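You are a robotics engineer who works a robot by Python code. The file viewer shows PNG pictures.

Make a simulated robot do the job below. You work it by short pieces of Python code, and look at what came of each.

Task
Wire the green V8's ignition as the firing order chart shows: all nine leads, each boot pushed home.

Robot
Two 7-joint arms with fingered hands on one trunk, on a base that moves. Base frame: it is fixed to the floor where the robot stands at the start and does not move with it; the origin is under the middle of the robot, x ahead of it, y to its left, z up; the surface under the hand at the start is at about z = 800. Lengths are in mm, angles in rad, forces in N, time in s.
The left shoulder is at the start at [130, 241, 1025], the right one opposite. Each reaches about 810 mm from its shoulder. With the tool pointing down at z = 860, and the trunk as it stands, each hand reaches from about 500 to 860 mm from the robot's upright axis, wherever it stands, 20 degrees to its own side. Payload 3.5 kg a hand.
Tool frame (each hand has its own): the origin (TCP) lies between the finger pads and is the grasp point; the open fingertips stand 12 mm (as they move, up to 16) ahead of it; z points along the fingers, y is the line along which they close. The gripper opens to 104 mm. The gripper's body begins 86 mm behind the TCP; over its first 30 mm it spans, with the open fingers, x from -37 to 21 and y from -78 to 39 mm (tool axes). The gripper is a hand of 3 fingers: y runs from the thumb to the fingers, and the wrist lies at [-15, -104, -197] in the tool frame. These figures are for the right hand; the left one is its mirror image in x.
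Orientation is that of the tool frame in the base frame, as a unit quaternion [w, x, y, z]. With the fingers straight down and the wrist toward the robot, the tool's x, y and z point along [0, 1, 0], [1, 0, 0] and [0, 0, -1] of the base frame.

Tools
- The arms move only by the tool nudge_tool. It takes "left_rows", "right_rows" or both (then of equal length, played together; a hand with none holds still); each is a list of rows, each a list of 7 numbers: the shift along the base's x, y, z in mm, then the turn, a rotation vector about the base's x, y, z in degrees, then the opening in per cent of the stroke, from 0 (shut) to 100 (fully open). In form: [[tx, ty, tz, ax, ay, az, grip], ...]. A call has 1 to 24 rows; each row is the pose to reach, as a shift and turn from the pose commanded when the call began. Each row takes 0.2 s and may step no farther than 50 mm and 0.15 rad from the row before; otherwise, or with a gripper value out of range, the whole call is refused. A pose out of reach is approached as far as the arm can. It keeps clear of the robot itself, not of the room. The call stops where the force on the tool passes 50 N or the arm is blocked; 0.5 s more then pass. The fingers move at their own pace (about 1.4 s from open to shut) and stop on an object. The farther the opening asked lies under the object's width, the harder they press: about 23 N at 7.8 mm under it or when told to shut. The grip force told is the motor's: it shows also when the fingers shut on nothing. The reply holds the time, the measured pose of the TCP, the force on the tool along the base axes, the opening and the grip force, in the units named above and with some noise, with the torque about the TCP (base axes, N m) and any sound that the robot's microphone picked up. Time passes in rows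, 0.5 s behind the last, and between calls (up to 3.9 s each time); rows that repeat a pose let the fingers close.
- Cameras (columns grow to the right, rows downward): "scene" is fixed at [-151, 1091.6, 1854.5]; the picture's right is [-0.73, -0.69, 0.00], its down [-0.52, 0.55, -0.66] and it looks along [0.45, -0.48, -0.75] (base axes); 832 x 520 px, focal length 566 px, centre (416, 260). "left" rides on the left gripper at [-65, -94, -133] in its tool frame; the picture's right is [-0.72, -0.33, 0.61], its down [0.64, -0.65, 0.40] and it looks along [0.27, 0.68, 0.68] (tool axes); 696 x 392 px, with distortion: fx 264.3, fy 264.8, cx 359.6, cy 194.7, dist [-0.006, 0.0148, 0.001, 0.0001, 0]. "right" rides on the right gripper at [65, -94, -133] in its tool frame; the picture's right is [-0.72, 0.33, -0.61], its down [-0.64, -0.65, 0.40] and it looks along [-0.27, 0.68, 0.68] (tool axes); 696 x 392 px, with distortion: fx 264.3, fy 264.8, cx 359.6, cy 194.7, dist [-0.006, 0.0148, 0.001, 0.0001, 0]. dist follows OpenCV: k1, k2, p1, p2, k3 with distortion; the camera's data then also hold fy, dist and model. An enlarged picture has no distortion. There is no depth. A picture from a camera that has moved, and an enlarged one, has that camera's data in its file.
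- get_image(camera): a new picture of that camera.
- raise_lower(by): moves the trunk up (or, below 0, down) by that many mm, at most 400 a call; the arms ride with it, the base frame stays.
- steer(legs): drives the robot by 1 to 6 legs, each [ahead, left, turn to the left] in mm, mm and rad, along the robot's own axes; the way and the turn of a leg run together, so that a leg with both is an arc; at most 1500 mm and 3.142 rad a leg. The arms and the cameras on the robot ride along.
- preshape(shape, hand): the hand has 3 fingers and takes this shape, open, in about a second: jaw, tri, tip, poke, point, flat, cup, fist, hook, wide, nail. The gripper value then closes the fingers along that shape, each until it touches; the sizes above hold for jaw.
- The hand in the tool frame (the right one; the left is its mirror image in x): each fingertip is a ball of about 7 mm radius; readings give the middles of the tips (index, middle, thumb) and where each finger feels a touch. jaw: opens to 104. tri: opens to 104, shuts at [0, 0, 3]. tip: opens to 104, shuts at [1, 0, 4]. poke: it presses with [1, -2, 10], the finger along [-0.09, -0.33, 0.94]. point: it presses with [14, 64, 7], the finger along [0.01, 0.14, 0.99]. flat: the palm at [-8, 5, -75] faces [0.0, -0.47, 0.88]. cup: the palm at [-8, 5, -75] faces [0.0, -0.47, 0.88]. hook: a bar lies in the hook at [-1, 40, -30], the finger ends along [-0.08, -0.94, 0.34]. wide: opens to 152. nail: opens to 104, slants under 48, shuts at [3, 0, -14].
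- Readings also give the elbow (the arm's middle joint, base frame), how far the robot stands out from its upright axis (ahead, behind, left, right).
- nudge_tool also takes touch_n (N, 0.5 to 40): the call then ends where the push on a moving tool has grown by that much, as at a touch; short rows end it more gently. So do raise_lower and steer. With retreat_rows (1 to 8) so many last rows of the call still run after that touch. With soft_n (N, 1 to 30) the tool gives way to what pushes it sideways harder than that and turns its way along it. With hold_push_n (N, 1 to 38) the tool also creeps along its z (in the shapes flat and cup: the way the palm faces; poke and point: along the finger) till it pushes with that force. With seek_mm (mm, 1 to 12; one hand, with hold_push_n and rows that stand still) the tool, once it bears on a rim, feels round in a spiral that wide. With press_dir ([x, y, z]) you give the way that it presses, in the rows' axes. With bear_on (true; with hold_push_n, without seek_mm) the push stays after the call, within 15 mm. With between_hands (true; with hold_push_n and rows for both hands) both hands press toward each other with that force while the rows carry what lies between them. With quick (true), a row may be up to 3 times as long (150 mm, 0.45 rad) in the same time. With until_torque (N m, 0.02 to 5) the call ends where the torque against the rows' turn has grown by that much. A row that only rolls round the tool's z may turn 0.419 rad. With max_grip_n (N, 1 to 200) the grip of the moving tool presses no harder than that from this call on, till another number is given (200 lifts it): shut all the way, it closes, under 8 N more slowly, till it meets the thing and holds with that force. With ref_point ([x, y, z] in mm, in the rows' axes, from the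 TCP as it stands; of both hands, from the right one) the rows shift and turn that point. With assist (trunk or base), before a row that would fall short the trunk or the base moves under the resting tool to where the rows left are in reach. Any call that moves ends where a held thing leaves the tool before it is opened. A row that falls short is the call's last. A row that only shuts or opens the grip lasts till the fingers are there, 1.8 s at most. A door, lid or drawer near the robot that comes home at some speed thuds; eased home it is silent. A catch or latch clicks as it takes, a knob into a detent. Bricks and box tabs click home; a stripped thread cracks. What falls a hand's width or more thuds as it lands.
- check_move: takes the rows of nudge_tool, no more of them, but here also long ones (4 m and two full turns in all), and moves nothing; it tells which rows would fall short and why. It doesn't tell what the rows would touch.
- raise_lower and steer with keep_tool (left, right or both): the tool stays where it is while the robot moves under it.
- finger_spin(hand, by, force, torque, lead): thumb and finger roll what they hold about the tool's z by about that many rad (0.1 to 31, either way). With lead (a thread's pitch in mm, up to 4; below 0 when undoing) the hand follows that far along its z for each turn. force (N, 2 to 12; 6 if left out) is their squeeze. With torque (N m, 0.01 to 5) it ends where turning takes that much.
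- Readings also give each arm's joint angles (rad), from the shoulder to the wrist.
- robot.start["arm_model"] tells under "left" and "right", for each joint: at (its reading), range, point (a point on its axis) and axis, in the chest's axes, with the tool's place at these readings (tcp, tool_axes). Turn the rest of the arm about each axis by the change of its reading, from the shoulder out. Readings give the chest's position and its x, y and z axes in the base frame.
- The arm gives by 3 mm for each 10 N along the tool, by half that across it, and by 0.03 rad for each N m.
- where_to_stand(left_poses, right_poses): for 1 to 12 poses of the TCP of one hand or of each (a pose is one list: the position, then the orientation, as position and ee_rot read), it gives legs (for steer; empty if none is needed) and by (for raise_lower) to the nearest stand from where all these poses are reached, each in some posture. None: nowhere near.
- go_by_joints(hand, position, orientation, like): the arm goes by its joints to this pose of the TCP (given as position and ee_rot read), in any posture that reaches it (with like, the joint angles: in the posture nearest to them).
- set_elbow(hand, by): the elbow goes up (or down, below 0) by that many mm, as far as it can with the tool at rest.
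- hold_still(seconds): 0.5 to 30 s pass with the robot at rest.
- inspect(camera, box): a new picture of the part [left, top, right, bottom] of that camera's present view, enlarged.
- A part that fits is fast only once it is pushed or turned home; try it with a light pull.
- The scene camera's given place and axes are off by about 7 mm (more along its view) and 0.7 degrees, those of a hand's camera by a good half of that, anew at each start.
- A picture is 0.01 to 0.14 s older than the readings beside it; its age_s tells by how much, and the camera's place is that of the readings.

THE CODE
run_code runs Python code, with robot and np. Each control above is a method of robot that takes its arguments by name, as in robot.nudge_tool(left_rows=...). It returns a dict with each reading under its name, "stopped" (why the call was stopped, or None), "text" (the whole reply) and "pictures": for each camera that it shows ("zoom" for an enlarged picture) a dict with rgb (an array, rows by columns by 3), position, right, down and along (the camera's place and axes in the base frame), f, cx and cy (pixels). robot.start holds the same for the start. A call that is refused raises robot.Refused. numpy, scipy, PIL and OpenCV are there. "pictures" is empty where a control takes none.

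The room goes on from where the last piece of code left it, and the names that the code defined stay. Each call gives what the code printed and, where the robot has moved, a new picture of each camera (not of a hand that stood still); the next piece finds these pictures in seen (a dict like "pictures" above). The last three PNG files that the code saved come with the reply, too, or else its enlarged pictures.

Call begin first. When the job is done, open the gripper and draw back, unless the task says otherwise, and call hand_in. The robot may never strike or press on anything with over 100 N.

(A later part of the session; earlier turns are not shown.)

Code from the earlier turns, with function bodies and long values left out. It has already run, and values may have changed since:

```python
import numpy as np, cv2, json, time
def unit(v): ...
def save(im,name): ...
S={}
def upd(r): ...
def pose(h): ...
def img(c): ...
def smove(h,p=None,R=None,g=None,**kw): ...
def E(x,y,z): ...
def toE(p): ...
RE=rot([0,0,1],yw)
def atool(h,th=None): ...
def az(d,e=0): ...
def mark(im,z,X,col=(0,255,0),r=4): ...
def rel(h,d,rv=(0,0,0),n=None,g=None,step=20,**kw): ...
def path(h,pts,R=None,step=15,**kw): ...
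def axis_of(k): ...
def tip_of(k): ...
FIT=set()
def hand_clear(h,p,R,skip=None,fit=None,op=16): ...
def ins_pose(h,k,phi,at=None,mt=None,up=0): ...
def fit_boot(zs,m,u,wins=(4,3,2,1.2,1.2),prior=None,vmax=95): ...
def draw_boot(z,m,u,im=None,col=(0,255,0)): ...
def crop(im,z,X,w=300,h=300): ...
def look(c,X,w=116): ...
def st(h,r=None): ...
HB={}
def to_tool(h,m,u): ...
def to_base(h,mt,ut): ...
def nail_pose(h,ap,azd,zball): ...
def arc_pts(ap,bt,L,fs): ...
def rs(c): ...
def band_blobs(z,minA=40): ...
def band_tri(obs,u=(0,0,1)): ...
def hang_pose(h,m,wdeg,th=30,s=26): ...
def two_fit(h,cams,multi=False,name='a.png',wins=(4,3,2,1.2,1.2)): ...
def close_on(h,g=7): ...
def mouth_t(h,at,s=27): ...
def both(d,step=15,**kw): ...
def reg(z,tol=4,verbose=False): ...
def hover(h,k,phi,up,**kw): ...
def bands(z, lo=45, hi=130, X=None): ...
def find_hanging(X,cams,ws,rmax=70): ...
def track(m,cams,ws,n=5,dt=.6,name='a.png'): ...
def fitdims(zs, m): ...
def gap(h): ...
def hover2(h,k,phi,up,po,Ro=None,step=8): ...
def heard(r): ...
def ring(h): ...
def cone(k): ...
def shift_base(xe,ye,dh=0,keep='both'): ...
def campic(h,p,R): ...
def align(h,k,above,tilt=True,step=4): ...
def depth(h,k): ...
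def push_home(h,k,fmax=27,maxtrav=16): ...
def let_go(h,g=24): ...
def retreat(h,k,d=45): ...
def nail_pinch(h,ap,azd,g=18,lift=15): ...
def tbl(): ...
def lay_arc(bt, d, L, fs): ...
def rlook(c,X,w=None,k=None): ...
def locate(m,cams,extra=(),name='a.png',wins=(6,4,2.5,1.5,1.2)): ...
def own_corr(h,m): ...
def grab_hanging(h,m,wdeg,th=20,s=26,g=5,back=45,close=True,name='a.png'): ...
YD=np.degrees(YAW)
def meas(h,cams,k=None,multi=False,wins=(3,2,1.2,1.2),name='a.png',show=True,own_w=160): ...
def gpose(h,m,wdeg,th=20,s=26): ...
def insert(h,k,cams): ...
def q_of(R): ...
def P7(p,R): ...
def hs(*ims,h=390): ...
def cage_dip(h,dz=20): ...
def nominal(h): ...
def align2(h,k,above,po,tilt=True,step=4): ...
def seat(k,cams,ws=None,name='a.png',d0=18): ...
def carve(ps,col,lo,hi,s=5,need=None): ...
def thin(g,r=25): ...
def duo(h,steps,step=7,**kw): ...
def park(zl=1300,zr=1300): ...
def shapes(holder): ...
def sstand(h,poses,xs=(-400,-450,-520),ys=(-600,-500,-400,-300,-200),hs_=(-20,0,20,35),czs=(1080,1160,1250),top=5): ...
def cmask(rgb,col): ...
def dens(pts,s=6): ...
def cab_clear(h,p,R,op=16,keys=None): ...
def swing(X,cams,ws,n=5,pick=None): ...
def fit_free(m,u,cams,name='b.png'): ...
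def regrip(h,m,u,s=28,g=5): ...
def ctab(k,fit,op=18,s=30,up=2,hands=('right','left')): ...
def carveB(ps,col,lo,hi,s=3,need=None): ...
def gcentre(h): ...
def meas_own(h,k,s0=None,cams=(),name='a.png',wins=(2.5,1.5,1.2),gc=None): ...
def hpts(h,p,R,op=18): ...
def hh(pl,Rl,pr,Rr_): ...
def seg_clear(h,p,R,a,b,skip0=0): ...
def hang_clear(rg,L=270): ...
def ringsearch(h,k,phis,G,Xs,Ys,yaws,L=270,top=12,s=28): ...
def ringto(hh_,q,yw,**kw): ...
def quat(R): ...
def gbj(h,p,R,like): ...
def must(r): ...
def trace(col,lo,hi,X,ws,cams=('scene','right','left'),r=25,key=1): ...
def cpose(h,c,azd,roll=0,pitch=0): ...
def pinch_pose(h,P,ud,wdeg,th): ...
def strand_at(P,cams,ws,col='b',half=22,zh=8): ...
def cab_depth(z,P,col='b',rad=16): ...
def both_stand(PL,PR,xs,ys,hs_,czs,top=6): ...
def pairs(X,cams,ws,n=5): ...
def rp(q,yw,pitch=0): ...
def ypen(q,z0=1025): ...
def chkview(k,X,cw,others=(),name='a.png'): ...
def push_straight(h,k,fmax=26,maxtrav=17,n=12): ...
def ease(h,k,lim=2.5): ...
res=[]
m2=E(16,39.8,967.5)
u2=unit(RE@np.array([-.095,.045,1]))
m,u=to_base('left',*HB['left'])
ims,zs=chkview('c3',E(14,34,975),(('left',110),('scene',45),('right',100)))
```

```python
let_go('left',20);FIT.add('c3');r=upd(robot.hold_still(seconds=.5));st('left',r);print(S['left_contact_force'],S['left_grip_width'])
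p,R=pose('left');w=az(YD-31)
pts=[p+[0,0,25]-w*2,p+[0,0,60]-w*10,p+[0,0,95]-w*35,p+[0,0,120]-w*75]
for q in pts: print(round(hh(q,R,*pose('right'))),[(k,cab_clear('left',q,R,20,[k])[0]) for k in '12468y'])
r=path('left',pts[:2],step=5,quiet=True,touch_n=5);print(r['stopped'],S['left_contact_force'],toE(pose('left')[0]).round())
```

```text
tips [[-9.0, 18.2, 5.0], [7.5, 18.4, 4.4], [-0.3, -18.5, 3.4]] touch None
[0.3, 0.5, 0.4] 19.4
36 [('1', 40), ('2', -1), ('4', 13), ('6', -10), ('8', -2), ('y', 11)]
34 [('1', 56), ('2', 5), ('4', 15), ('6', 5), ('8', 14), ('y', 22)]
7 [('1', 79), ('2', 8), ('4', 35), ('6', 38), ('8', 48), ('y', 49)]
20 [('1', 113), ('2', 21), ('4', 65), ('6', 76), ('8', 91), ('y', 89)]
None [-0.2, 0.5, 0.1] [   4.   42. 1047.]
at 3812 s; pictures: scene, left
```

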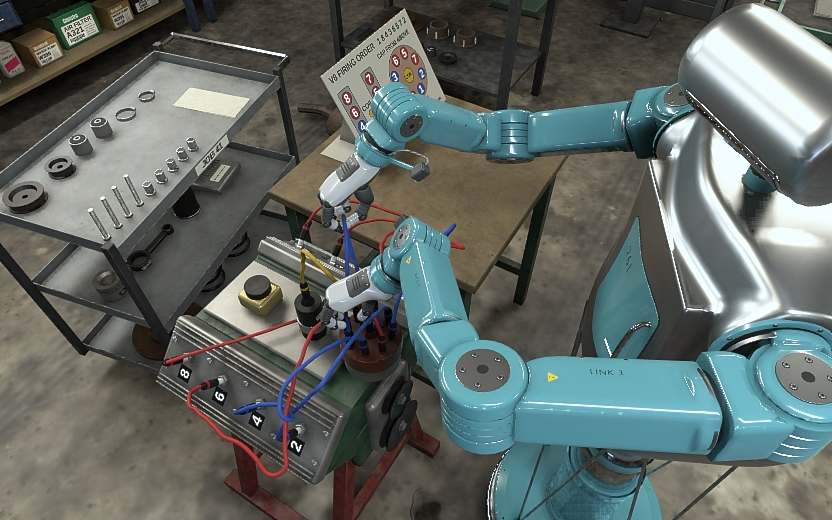

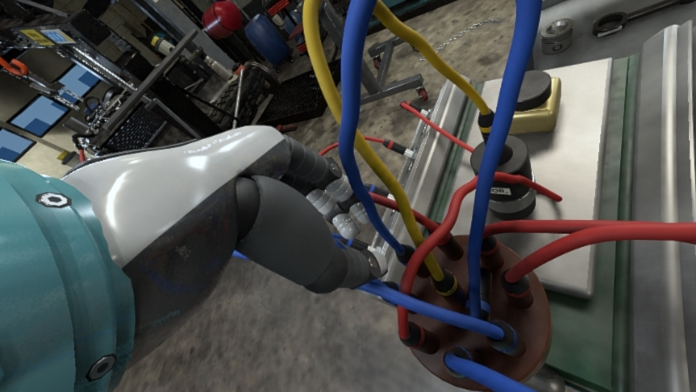

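```python
p,R=pose('left')
pts=[E(0,62,1075),E(-8,85,1105),E(-50,120,1135)]
for q in pts: print(round(hh(q,R,*pose('right'))),[(k,cab_clear('left',q,R,20,[k])[0]) for k in '12468y'])
r=must(path('left',pts,step=7,quiet=True,touch_n=5));print(S['left_contact_force'],toE(pose('left')[0]).round())
seat('c3',('left','scene','right'),{'scene':70})
save(hs(look('scene',E(40,-20,1050),200)['rgb'],look('left',E(40,-20,1050),420)['rgb'],h=450),'b.png')
```

```text
16 [('1', 85), ('2', 14), ('4', 27), ('6', 20), ('8', 47), ('y', 45)]
15 [('1', 119), ('2', 27), ('4', 55), ('6', 46), ('8', 84), ('y', 70)]
53 [('1', 165), ('2', 43), ('4', 95), ('6', 96), ('8', 137), ('y', 125)]
[-1.0, 1.0, 0.2] [ -51.  118. 1135.]
c3 depth 21.6 lateral [ 0.8 -1.4  0. ] tilt 0.7 [(52, 66), (29, 44), (14, 32)]
at 3823 s; pictures: scene, left, a.png, b.png
```

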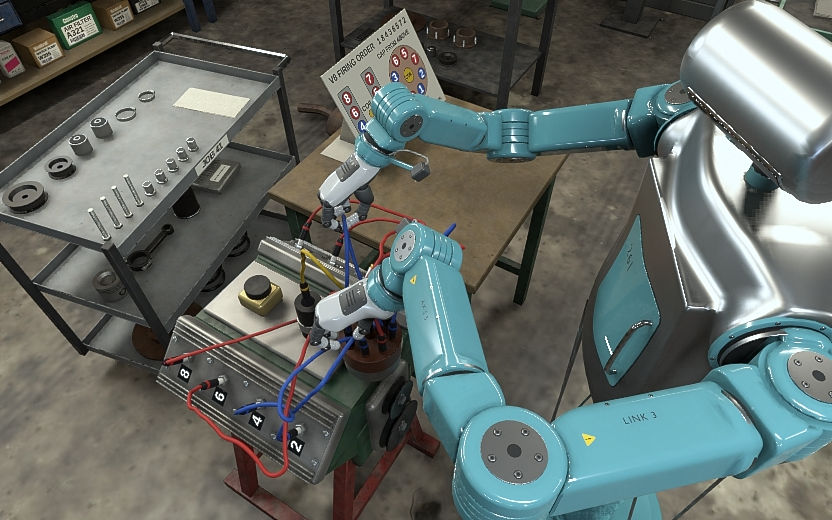

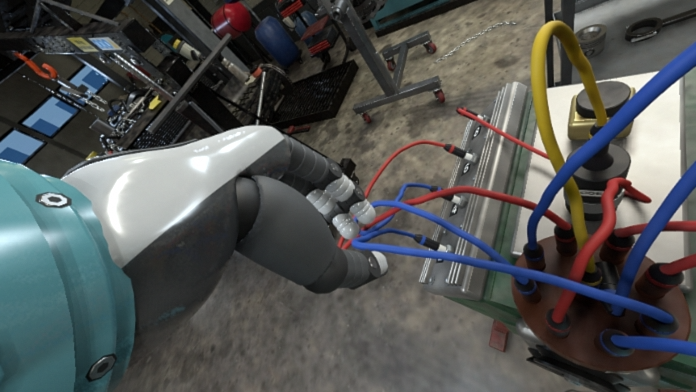

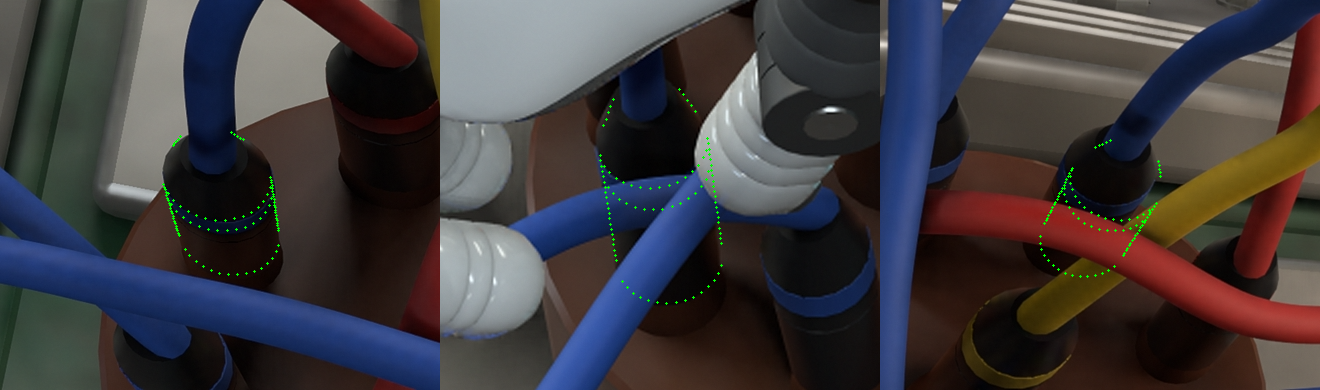

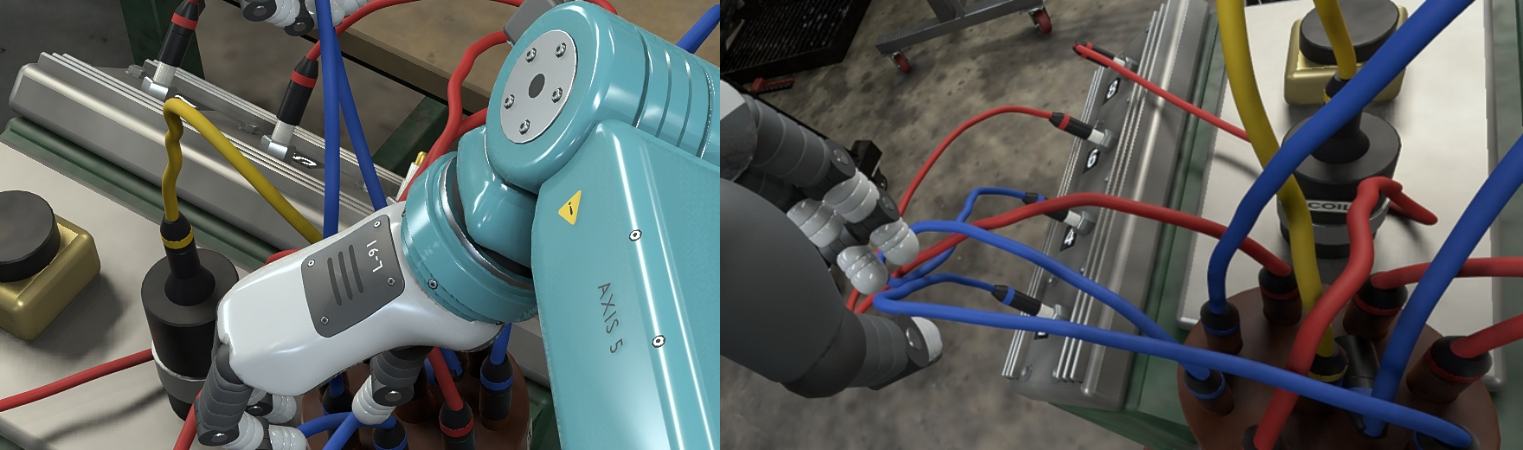

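```python
print(axis_of('p3')@RE,toE(tip_of('p3')),toE(cone('p3')))
for h in ('right','left'):
  for th in (20,30):
    at=atool(h,np.radians(th));mt=np.array([0,1,3.])+at*27
    for phi in range(-180,180,20):
        p,R=ins_pose(h,'p3',phi,at,mt,0);hc=hand_clear(h,p,R,'p3',fit=FIT,op=18)
        if hc[0]<0: continue
        wr=p+R@np.array([15 if h=='left' else -15,-104,-197]);cam=p+R@np.array([-65 if h=='left' else 65,-94,-133])
        print(h,th,phi,hc,[(k,cab_clear(h,p,R,18,[k])[0]) for k in '157'],'wrist',toE(wr).round().tolist(),'cam',toE(cam).round().tolist(),'y',(R[:,1]@RE).round(2).tolist())
```

```text
[221.0, -366.0, 916.0] y [-0.87, 0.35, 0.35]
right 20 140 (37.7, 'cover-1') [('1', 74), ('5', -10), ('7', -27)] wrist [276.0, -366.0, 963.0] cam [196.0, -381.0, 901.0] y [-0.64, 0.54, 0.54]
right 20 160 (37.7, 'cover-1') [('1', 82), ('5', -14), ('7', -16)] wrist [259.0, -396.0, 932.0] cam [165.0, -390.0, 892.0] y [-0.34, 0.66, 0.66]
right 30 -180 (36.0, 'cover-1') [('1', 89), ('5', -19), ('7', -4)] wrist [259.0, -408.0, 896.0] cam [157.0, -390.0, 892.0] y [0.0, 0.71, 0.71]
right 30 -160 (24.9, 'table') [('1', 89), ('5', -9), ('7', 4)] wrist [216.0, -431.0, 873.0] cam [124.0, -389.0, 893.0] y [0.34, 0.66, 0.66]
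right 30 -140 (13.8, 'table') [('1', 83), ('5', -2), ('7', 18)] wrist [165.0, -442.0, 862.0] cam [94.0, -380.0, 902.0] y [0.64, 0.54, 0.54]
right 30 -120 (13.5, 'table') [('1', 73), ('5', 11), ('7', 33)] wrist [111.0, -440.0, 864.0] cam [69.0, -364.0, 918.0] y [0.87, 0.35, 0.35]
right 30 -100 (21.5, 'table') [('1', 65), ('5', 24), ('7', 38)] wrist [62.0, -426.0, 878.0] cam [54.0, -343.0, 939.0] y [0.98, 0.12, 0.12]
right 30 -80 (36.0, 'cover-1') [('1', 54), ('5', 11), ('7', 16)] wrist [23.0, -400.0, 904.0] cam [50.0, -320.0, 963.0] y [0.98, -0.12, -0.12]
right 30 -60 (29.1, 'table') [('1', 46), ('5', 0), ('7', 7)] wrist [-2.0, -366.0, 938.0] cam [58.0, -297.0, 985.0] y [0.87, -0.35, -0.35]
right 30 -40 (26.1, 'table') [('1', 44), ('5', -36), ('7', -5)] wrist [-8.0, -329.0, 976.0] cam [76.0, -277.0, 1005.0] y [0.64, -0.54, -0.54]
right 30 -20 (29.0, 'table') [('1', 25), ('5', -27), ('7', -22)] wrist [4.0, -292.0, 1012.0] cam [102.0, -263.0, 1019.0] y [0.34, -0.66, -0.66]
right 30 0 (36.0, 'cover-1') [('1', 12), ('5', -10), ('7', -37)] wrist [33.0, -260.0, 1044.0] cam [134.0, -256.0, 1026.0] y [-0.0, -0.71, -0.71]
right 30 20 (36.0, 'cover-1') [('1', 34), ('5', -2), ('7', -33)] wrist [75.0, -237.0, 1067.0] cam [167.0, -257.0, 1025.0] y [-0.34, -0.66, -0.66]
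right 30 40 (32.1, 'p1') [('1', 34), ('5', 5), ('7', 3)] wrist [127.0, -226.0, 1078.0] cam [198.0, -266.0, 1016.0] y [-0.64, -0.54, -0.54]
right 30 60 (31.7, 'p1') [('1', 36), ('5', 18), ('7', 13)] wrist [180.0, -228.0, 1076.0] cam [222.0, -282.0, 1000.0] y [-0.87, -0.35, -0.35]
right 30 80 (36.0, 'cover-1') [('1', 47), ('5', 23), ('7', 19)] wrist [229.0, -243.0, 1062.0] cam [237.0, -303.0, 979.0] y [-0.98, -0.12, -0.12]
right 30 100 (36.0, 'cover-1') [('1', 63), ('5', 10), ('7', 14)] wrist [269.0, -268.0, 1036.0] cam [241.0, -327.0, 956.0] y [-0.98, 0.12, 0.12]
right 30 120 (36.0, 'cover-1') [('1', 70), ('5', -5), ('7', -16)] wrist [293.0, -302.0, 1002.0] cam [234.0, -350.0, 933.0] y [-0.87, 0.35, 0.35]
right 30 140 (36.0, 'cover-1') [('1', 77), ('5', -11), ('7', -34)] wrist [300.0, -340.0, 964.0] cam [216.0, -369.0, 913.0] y [-0.64, 0.54, 0.54]
right 30 160 (36.0, 'cover-1') [('1', 83), ('5', -12), ('7', -13)] wrist [288.0, -377.0, 928.0] cam [189.0, -384.0, 899.0] y [-0.34, 0.66, 0.66]
left 20 -180 (37.7, 'cover-1') [('1', 88), ('5', -10), ('7', -20)] wrist [228.0, -272.0, 1056.0] cam [131.0, -256.0, 1026.0] y [-0.0, -0.71, -0.71]
left 20 -160 (31.9, 'table') [('1', 82), ('5', -10), ('7', -29)] wrist [259.0, -296.0, 1032.0] cam [165.0, -256.0, 1026.0] y [-0.34, -0.66, -0.66]
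left 20 -140 (30.3, 'table') [('1', 74), ('5', -9), ('7', -28)] wrist [276.0, -327.0, 1001.0] cam [196.0, -265.0, 1017.0] y [-0.64, -0.54, -0.54]
left 20 -120 (34.6, 'table') [('1', 68), ('5', 3), ('7', -12)] wrist [278.0, -360.0, 969.0] cam [221.0, -281.0, 1001.0] y [-0.87, -0.35, -0.35]
left 20 -100 (37.7, 'cover-1') [('1', 62), ('5', 17), ('7', 14)] wrist [263.0, -391.0, 938.0] cam [237.0, -301.0, 981.0] y [-0.98, -0.12, -0.12]
left 20 -80 (37.7, 'cover-1') [('1', 47), ('5', 12), ('7', 17)] wrist [235.0, -417.0, 912.0] cam [242.0, -325.0, 957.0] y [-0.98, 0.12, 0.12]
left 20 -60 (34.9, 'p1') [('1', 38), ('5', 3), ('7', 22)] wrist [195.0, -434.0, 894.0] cam [235.0, -348.0, 934.0] y [-0.87, 0.35, 0.35]
left 20 -40 (34.4, 'table') [('1', 41), ('5', -6), ('7', 13)] wrist [150.0, -441.0, 888.0] cam [218.0, -368.0, 914.0] y [-0.64, 0.54, 0.54]
left 20 -20 (37.7, 'cover-1') [('1', 51), ('5', -11), ('7', 3)] wrist [104.0, -436.0, 892.0] cam [192.0, -383.0, 899.0] y [-0.34, 0.66, 0.66]
left 20 0 (37.7, 'cover-1') [('1', 64), ('5', -18), ('7', -2)] wrist [63.0, -420.0, 908.0] cam [160.0, -390.0, 892.0] y [-0.0, 0.71, 0.71]
left 20 20 (37.7, 'cover-1') [('1', 66), ('5', -24), ('7', -9)] wrist [32.0, -396.0, 932.0] cam [127.0, -390.0, 892.0] y [0.34, 0.66, 0.66]
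left 20 40 (37.7, 'cover-1') [('1', 56), ('5', -25), ('7', -16)] wrist [15.0, -366.0, 963.0] cam [96.0, -381.0, 901.0] y [0.64, 0.54, 0.54]
left 20 60 (37.7, 'cover-1') [('1', 45), ('5', -27), ('7', -33)] wrist [14.0, -333.0, 995.0] cam [71.0, -366.0, 916.0] y [0.87, 0.35, 0.35]
left 20 80 (37.7, 'cover-1') [('1', 38), ('5', -2), ('7', -36)] wrist [28.0, -302.0, 1027.0] cam [55.0, -345.0, 937.0] y [0.98, 0.12, 0.12]
left 20 100 (37.7, 'cover-1') [('1', 41), ('5', -6), ('7', -23)] wrist [57.0, -276.0, 1052.0] cam [50.0, -322.0, 960.0] y [0.98, -0.12, -0.12]
left 20 120 (34.7, 'p5') [('1', 68), ('5', -13), ('7', -2)] wrist [96.0, -259.0, 1070.0] cam [56.0, -298.0, 984.0] y [0.87, -0.35, -0.35]
left 20 140 (37.5, 'p5') [('1', 71), ('5', -20), ('7', -7)] wrist [141.0, -252.0, 1076.0] cam [73.0, -278.0, 1004.0] y [0.64, -0.54, -0.54]
left 20 160 (37.7, 'cover-1') [('1', 85), ('5', -15), ('7', -13)] wrist [187.0, -257.0, 1072.0] cam [100.0, -263.0, 1019.0] y [0.34, -0.66, -0.66]
left 30 -180 (36.0, 'cover-1') [('1', 89), ('5', -9), ('7', -13)] wrist [259.0, -260.0, 1044.0] cam [157.0, -256.0, 1026.0] y [-0.0, -0.71, -0.71]
left 30 -160 (29.0, 'table') [('1', 84), ('5', -13), ('7', -25)] wrist [288.0, -292.0, 1012.0] cam [189.0, -263.0, 1019.0] y [-0.34, -0.66, -0.66]
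left 30 -140 (26.1, 'table') [('1', 77), ('5', -3), ('7', -29)] wrist [300.0, -329.0, 976.0] cam [216.0, -277.0, 1005.0] y [-0.64, -0.54, -0.54]
left 30 -120 (29.1, 'table') [('1', 70), ('5', 13), ('7', 3)] wrist [293.0, -366.0, 938.0] cam [234.0, -297.0, 985.0] y [-0.87, -0.35, -0.35]
left 30 -100 (36.0, 'cover-1') [('1', 64), ('5', 27), ('7', 15)] wrist [269.0, -400.0, 904.0] cam [241.0, -320.0, 963.0] y [-0.98, -0.12, -0.12]
left 30 -80 (21.5, 'table') [('1', 48), ('5', 30), ('7', 29)] wrist [229.0, -426.0, 878.0] cam [237.0, -343.0, 939.0] y [-0.98, 0.12, 0.12]
left 30 -60 (13.5, 'table') [('1', 36), ('5', 20), ('7', 39)] wrist [180.0, -440.0, 864.0] cam [222.0, -364.0, 918.0] y [-0.87, 0.35, 0.35]
left 30 -40 (13.8, 'table') [('1', 34), ('5', 9), ('7', 26)] wrist [127.0, -442.0, 862.0] cam [198.0, -380.0, 902.0] y [-0.64, 0.54, 0.54]
left 30 -20 (24.9, 'table') [('1', 41), ('5', -1), ('7', 14)] wrist [75.0, -431.0, 873.0] cam [167.0, -389.0, 893.0] y [-0.34, 0.66, 0.66]
left 30 0 (36.0, 'cover-1') [('1', 49), ('5', -8), ('7', 6)] wrist [33.0, -408.0, 896.0] cam [134.0, -390.0, 892.0] y [0.0, 0.71, 0.71]
left 30 20 (36.0, 'cover-1') [('1', 52), ('5', -14), ('7', -1)] wrist [4.0, -377.0, 928.0] cam [102.0, -384.0, 899.0] y [0.34, 0.66, 0.66]
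left 30 40 (36.0, 'cover-1') [('1', 38), ('5', -45), ('7', -12)] wrist [-8.0, -340.0, 964.0] cam [76.0, -369.0, 913.0] y [0.64, 0.54, 0.54]
left 30 60 (36.0, 'cover-1') [('1', 20), ('5', -17), ('7', -25)] wrist [-2.0, -302.0, 1002.0] cam [58.0, -350.0, 933.0] y [0.87, 0.35, 0.35]
left 30 80 (36.0, 'cover-1') [('1', 12), ('5', 11), ('7', -43)] wrist [23.0, -268.0, 1036.0] cam [50.0, -327.0, 956.0] y [0.98, 0.12, 0.12]
left 30 100 (36.0, 'cover-1') [('1', 29), ('5', 5), ('7', -23)] wrist [62.0, -243.0, 1062.0] cam [54.0, -303.0, 979.0] y [0.98, -0.12, -0.12]
left 30 120 (31.4, 'p5') [('1', 70), ('5', -8), ('7', 8)] wrist [111.0, -228.0, 1076.0] cam [69.0, -282.0, 1000.0] y [0.87, -0.35, -0.35]
left 30 140 (31.9, 'p5') [('1', 81), ('5', -13), ('7', 3)] wrist [165.0, -226.0, 1078.0] cam [94.0, -266.0, 1016.0] y [0.64, -0.54, -0.54]
left 30 160 (36.0, 'cover-1') [('1', 89), ('5', -17), ('7', -4)] wrist [216.0, -237.0, 1067.0] cam [124.0, -257.0, 1025.0] y [0.34, -0.66, -0.66]
at 3823 s; pictures: none, as the robot has not moved
```

```python
must(smove('left',E(-110,150,1190),None,step=15,quiet=True))
for q in ((58,-48,1200),(48,-38,1230),(45,-35,1255)):
    r=ringto('right',q,53,step=5);print(q,None if r is None else r['stopped'],S['right_contact_force'],np.linalg.norm(ring('right')-cone('c3')).round())
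    if r is None or r['stopped']: break
upd(robot.hold_still(seconds=1.5))
save(hs(look('scene',E(40,-20,1100),240)['rgb'],look('left',E(40,-20,1080),420)['rgb'],h=450),'a.png')
```

```text
stop=stopped in row 8 (right hand): the force on the tool changed by as much as was asked; the commanded pose now lies on the row's line, as far along as the tool got | r p=[385.6, 684.6, 1172.3] F=[-0.9, 0.3, -1.1] w=0.0 g=7.5 || right joints allow a turn about the tool's z of: [2.094, -1.396] / stopped in row 8 (right hand): the force on the tool changed by as much as was asked; the commanded pose now lies on the row's line, as far along as the tool got
(58, -48, 1200) stopped in row 8 (right hand): the force on the tool changed by as much as was asked; the commanded pose now lies on the row's line, as far along as the tool got [-0.9, 0.3, -1.1] 217.0
at 3831 s; pictures: scene, right, left, a.png
```

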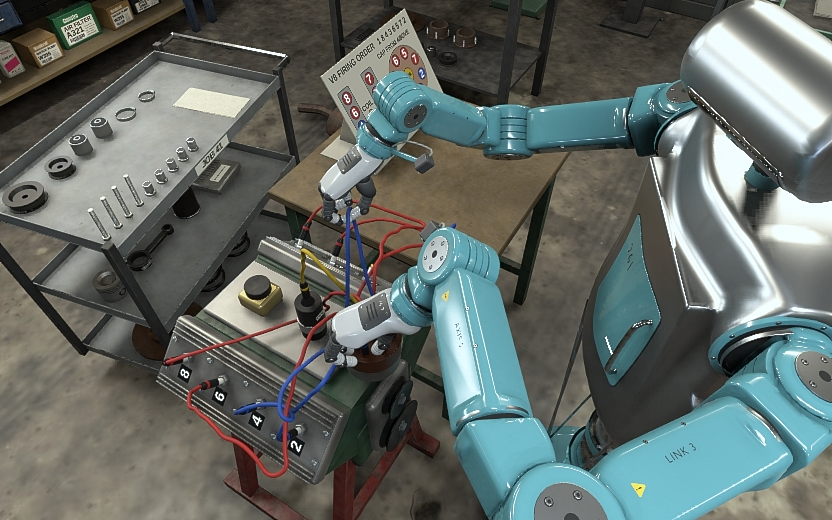

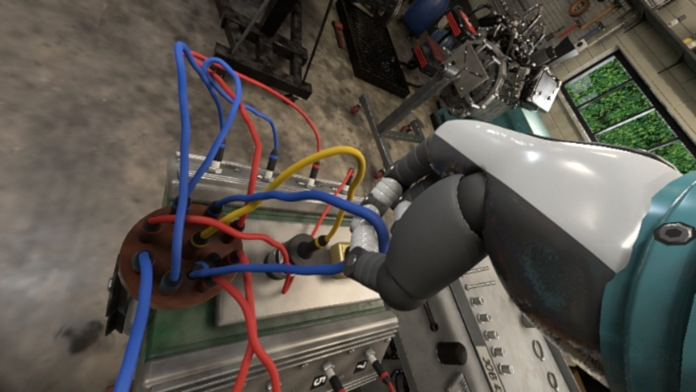

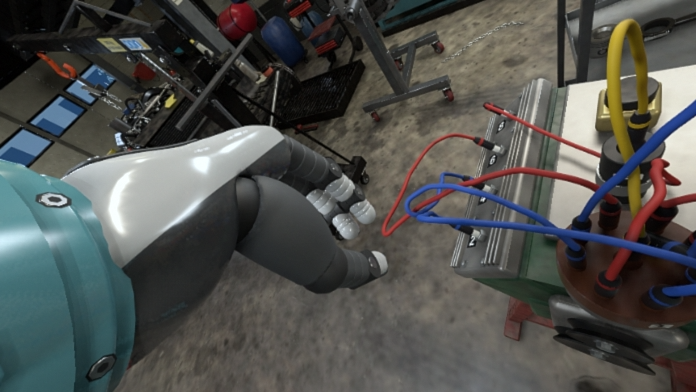

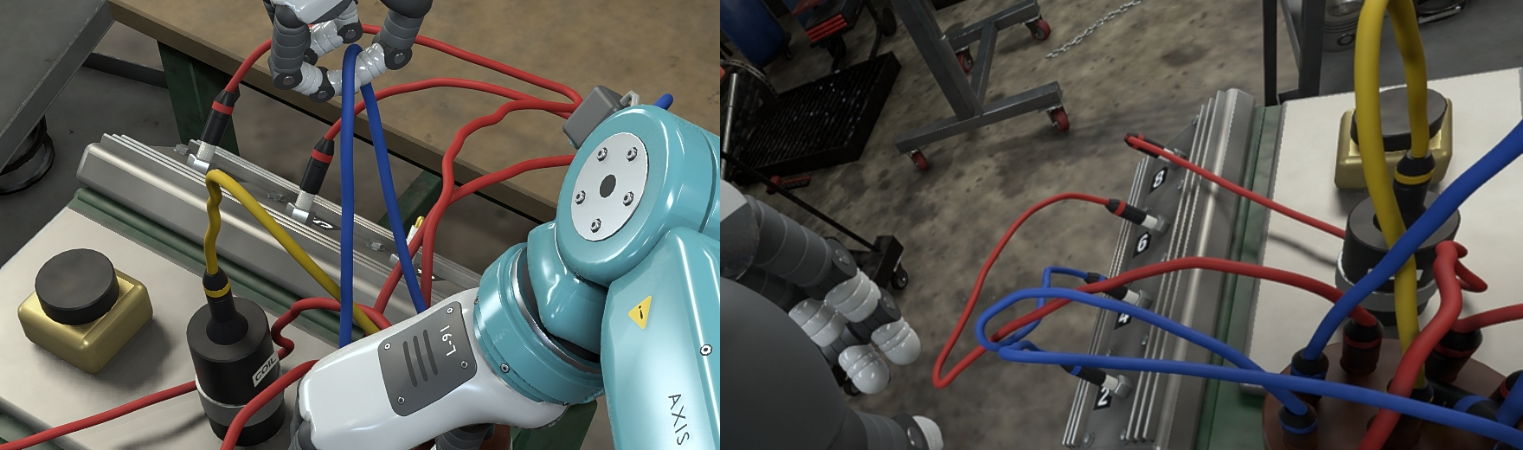

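```python
for q in ((50,-42,1205),(44,-36,1218),(40,-32,1232)):
    r=ringto('right',q,53,step=3,touch_n=5);print(q,None if r is None else bool(r['stopped']),S['right_contact_force'],np.linalg.norm(ring('right')-cone('c3')).round())
    if r is None or r['stopped']: break
upd(robot.hold_still(seconds=1))
save(hs(look('right',E(20,-15,1000),150)['rgb'],look('left',E(20,-15,1020),240)['rgb'],h=450),'a.png')
```

```text
(50, -42, 1205) False [-1.2, 1.5, -4.7] 224.0
stop=stopped in row 6 (right hand): the force on the tool changed by as much as was asked; the commanded pose now lies on the row's line, as far along as the tool got | r p=[372.5, 693.9, 1189.1] F=[-0.5, 1.4, -6.6] w=0.0 g=7.8 || right joints allow a turn about the tool's z of: [2.094, -1.396] / stopped in row 6 (right hand): the force on the tool changed by as much as was asked; the commanded pose now lies on the row's line, as far along as the tool got
(44, -36, 1218) True [-0.5, 1.4, -6.6] 226.0
at 3835 s; pictures: scene, right, a.png
```

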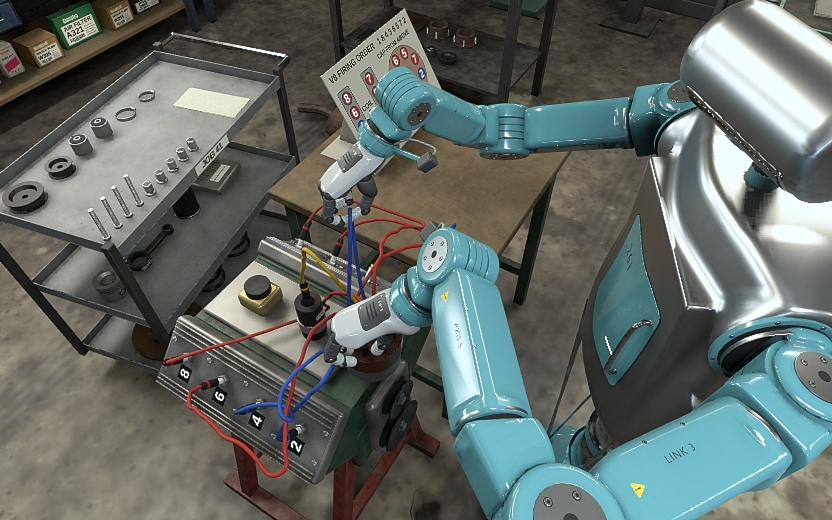

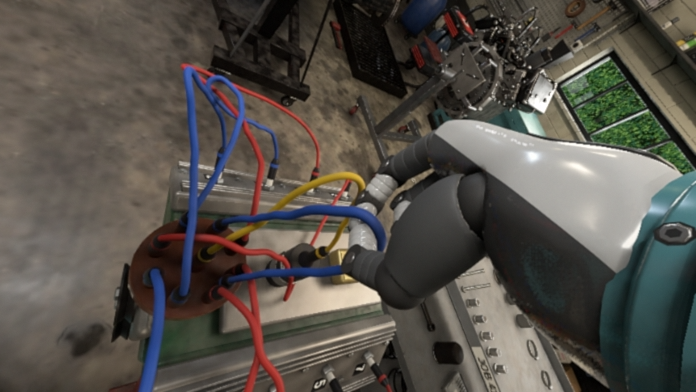

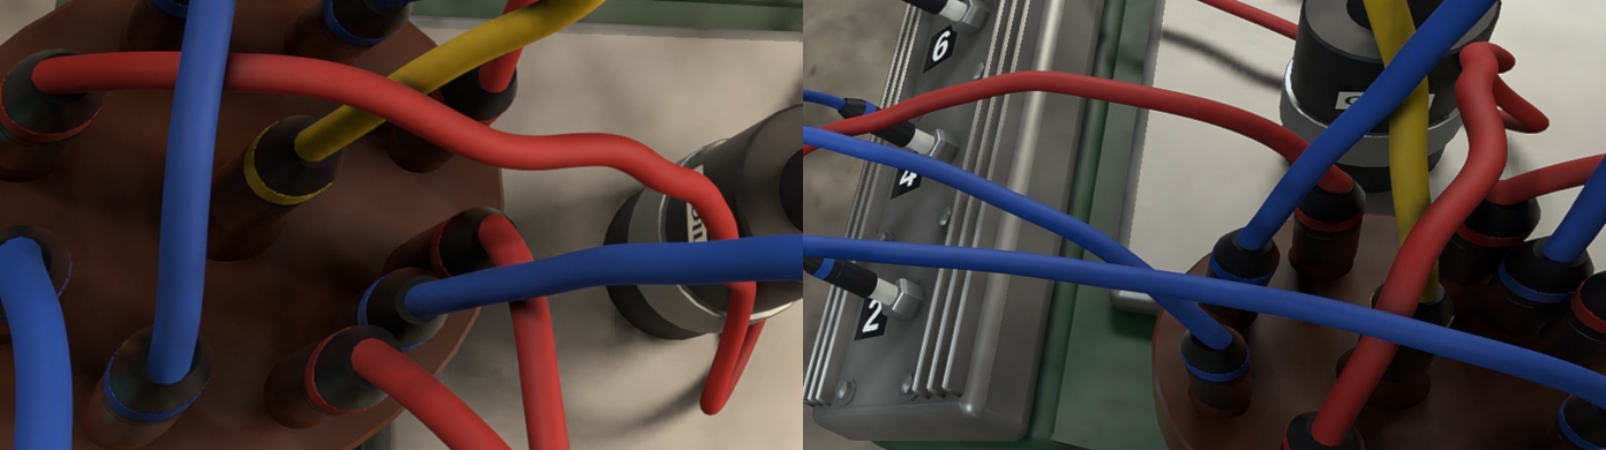

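```python
r=upd(robot.hold_still(seconds=1));print(S['right_contact_force'],r.get('right_mean force'));st('right',r);print(toE(ring('right')).round(),S['right_grip_width'],S['right_grip_force'])
save(hs(look('scene',ring('right'),70)['rgb'],look('right',ring('right'),200)['rgb'],h=450),'a.png')
save(hs(look('scene',E(30,0,1100),200)['rgb'],img('left')['rgb'],h=450),'b.png')
```

```text
[-1.1, 2.4, -6.1] [-1.03, 1.72, -7.03]
 tips [[5.9, 3.0, -12.9], [-9.0, -3.3, -59.0], [0.4, -3.6, -13.7]] touch None
[  48.  -38. 1210.] 0.0 8.1
at 3836 s; pictures: scene, a.png, b.png
```

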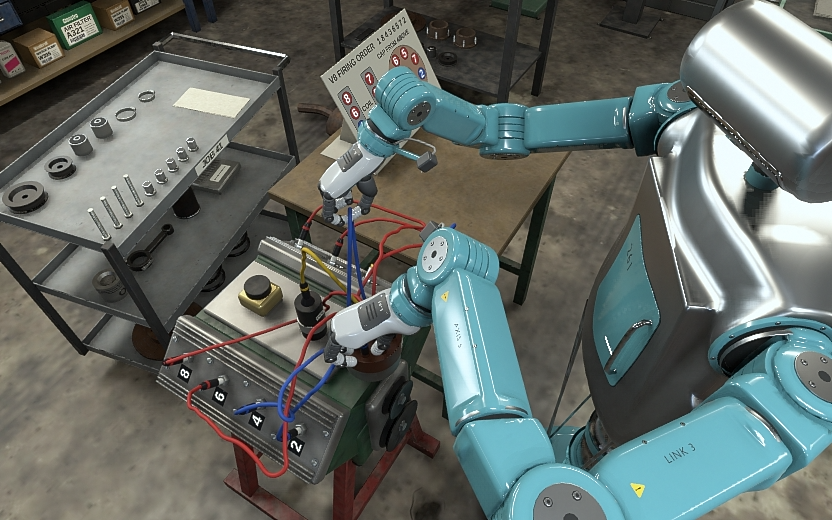

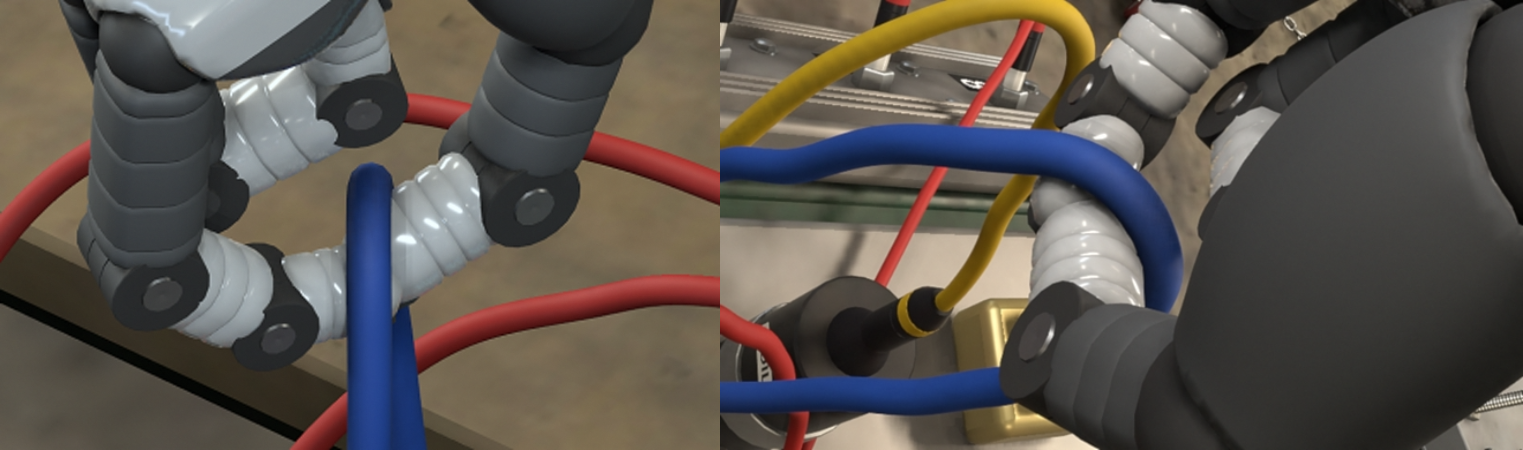

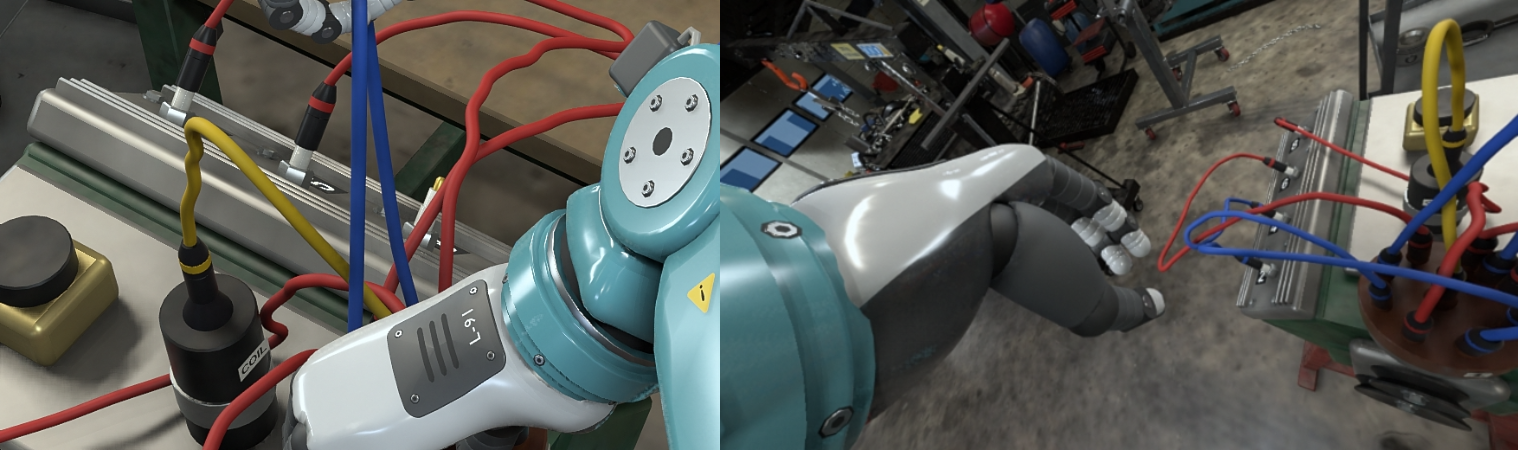

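```python
zs=[look('right',E(28,-28,985),90),look('left',E(28,-28,985),130)]
save(hs(*[z['rgb'] for z in zs],h=450),'a.png')
rel('right',[0,0,-9],step=3,quiet=True);r=upd(robot.hold_still(seconds=.5));print(S['right_contact_force'],toE(ring('right')).round())
zs=[look('right',E(28,-28,985),90),look('left',E(28,-28,985),130)]
save(hs(*[z['rgb'] for z in zs],h=450),'b.png')
bs=[bands(z,X=E(28,-28,985)) for z in zs];print(bs)
for a in bs[0]:
    for b in bs[1]:
        m,e=band_tri([(zs[0],a),(zs[1],b)])
        if e[0]<3: print(toE(m).round(1),np.round(e,1))
```

```text
[-0.7, 0.5, 0.0] [  47.  -40. 1203.]
[[(np.float64(222.5804469273743), np.float64(318.7195530726257))], [(np.float64(572.1827411167512), np.float64(250.91370558375635)), (np.float64(59.899783315276274), np.float64(374.79469122426866))]]
at 3838 s; pictures: scene, right, a.png, b.png
```

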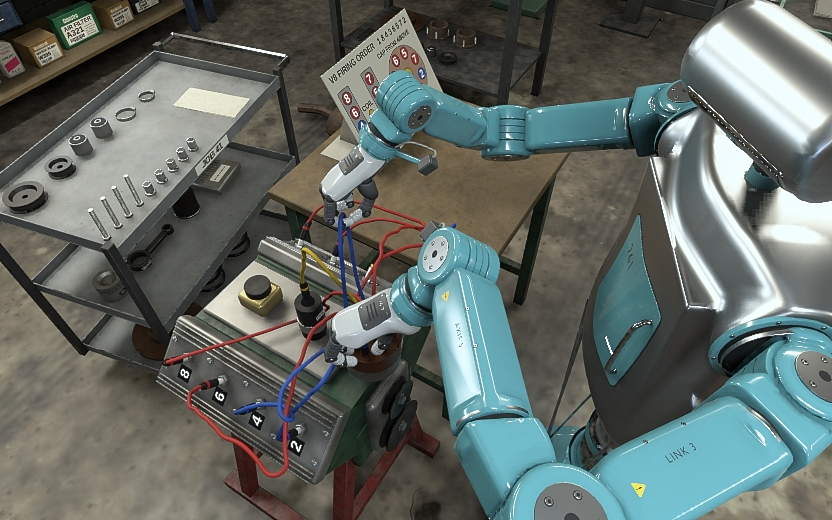

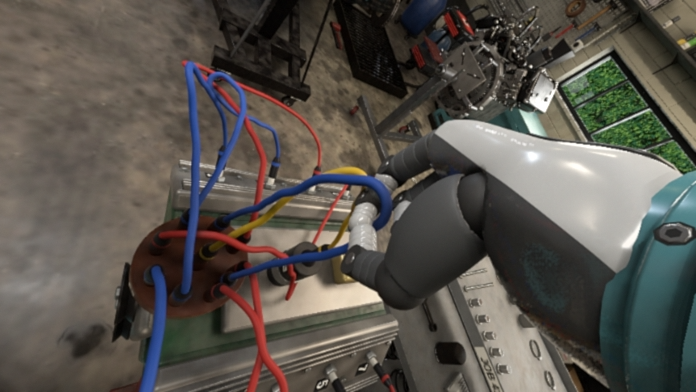

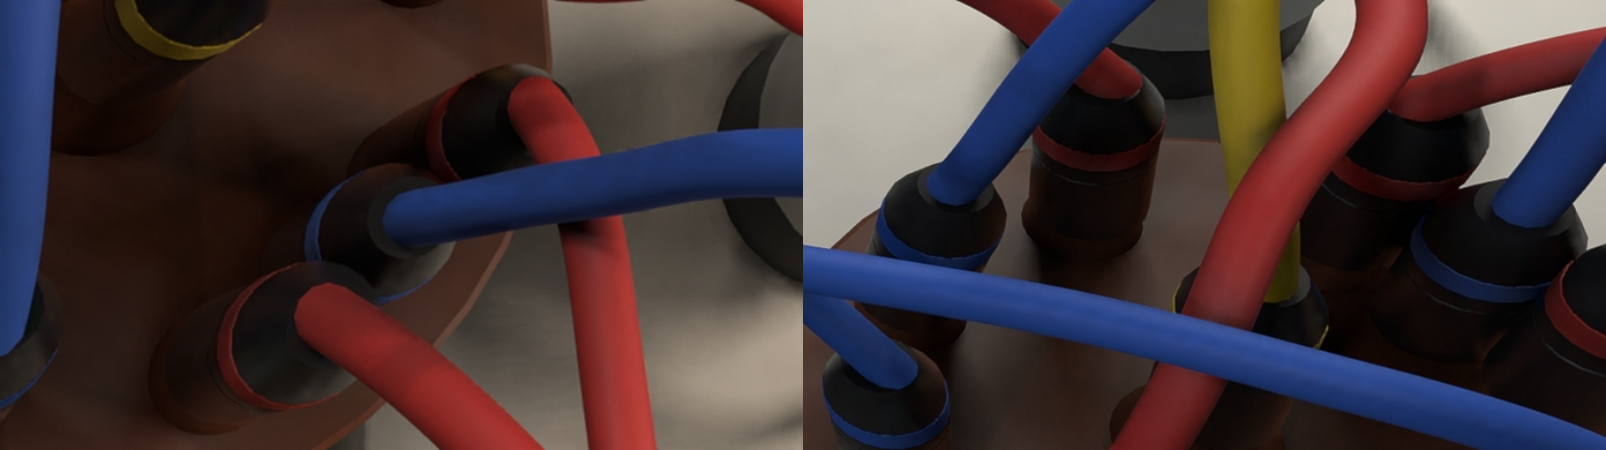

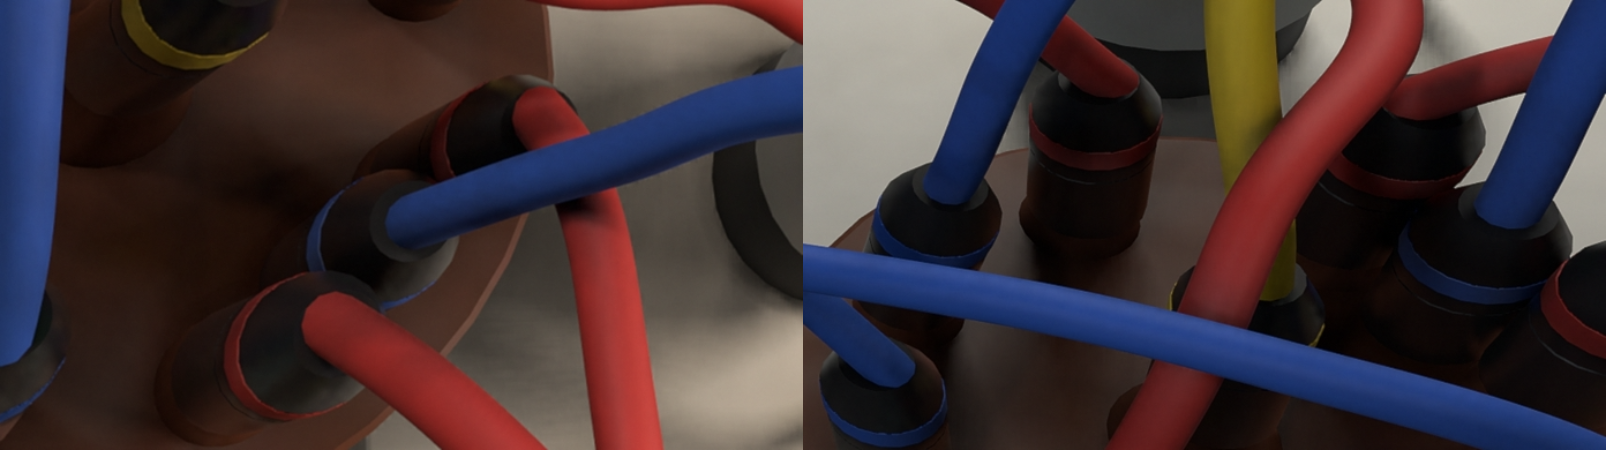

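```python
must(smove('left',E(-120,60,1200),None,step=15,quiet=True));print(hh(*pose('left'),*pose('right')))
ps=trace('b',(-5,-70,1010),(90,60,1200),(35,-10,1100),(200,300,420),r=14,key=2)
save(hs(*[z['rgb'] for z in ps],h=330),'a.png')
```

```text
35.30666661406191
[[45, -6, 1197, 9], [28, -3, 1195, 16], [41, -1, 1190, 27], [21, -1, 1184, 15], [37, 6, 1176, 37], [26, 4, 1165, 8], [56, -40, 1165, 16], [16, 4, 1154, 16], [34, 10, 1154, 31], [54, -40, 1152, 30], [68, -39, 1150, 12], [28, 10, 1141, 14], [37, 11, 1140, 8], [62, -40, 1139, 12], [51, -38, 1136, 21], [73, -36, 1128, 30], [32, 16, 1126, 38], [58, -40, 1125, 21], [50, -36, 1122, 27], [21, 14, 1119, 11], [78, -36, 1116, 13], [32, 19, 1111, 8], [64, -33, 1109, 5], [49, -34, 1104, 41], [73, -34, 1102, 31], [28, 20, 1098, 39], [61, -35, 1098, 10], [77, -33, 1090, 5], [46, -32, 1089, 26], [72, -32, 1083, 18], [54, -33, 1082, 6], [29, 23, 1081, 18], [45, -31, 1071, 37], [26, 24, 1068, 25], [70, -29, 1068, 17], [78, -29, 1062, 6], [42, -29, 1057, 24], [69, -27, 1054, 23], [24, 28, 1051, 38], [40, -28, 1041, 29], [27, 32, 1037, 6], [68, -25, 1033, 27], [21, 33, 1029, 22], [34, -28, 1026, 25], [74, -23, 1023, 6], [41, -29, 1016, 7], [19, 35, 1016, 19], [69, -23, 1014, 13], [30, -28, 1014, 18]]
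at 3843 s; pictures: scene, left, a.png
```

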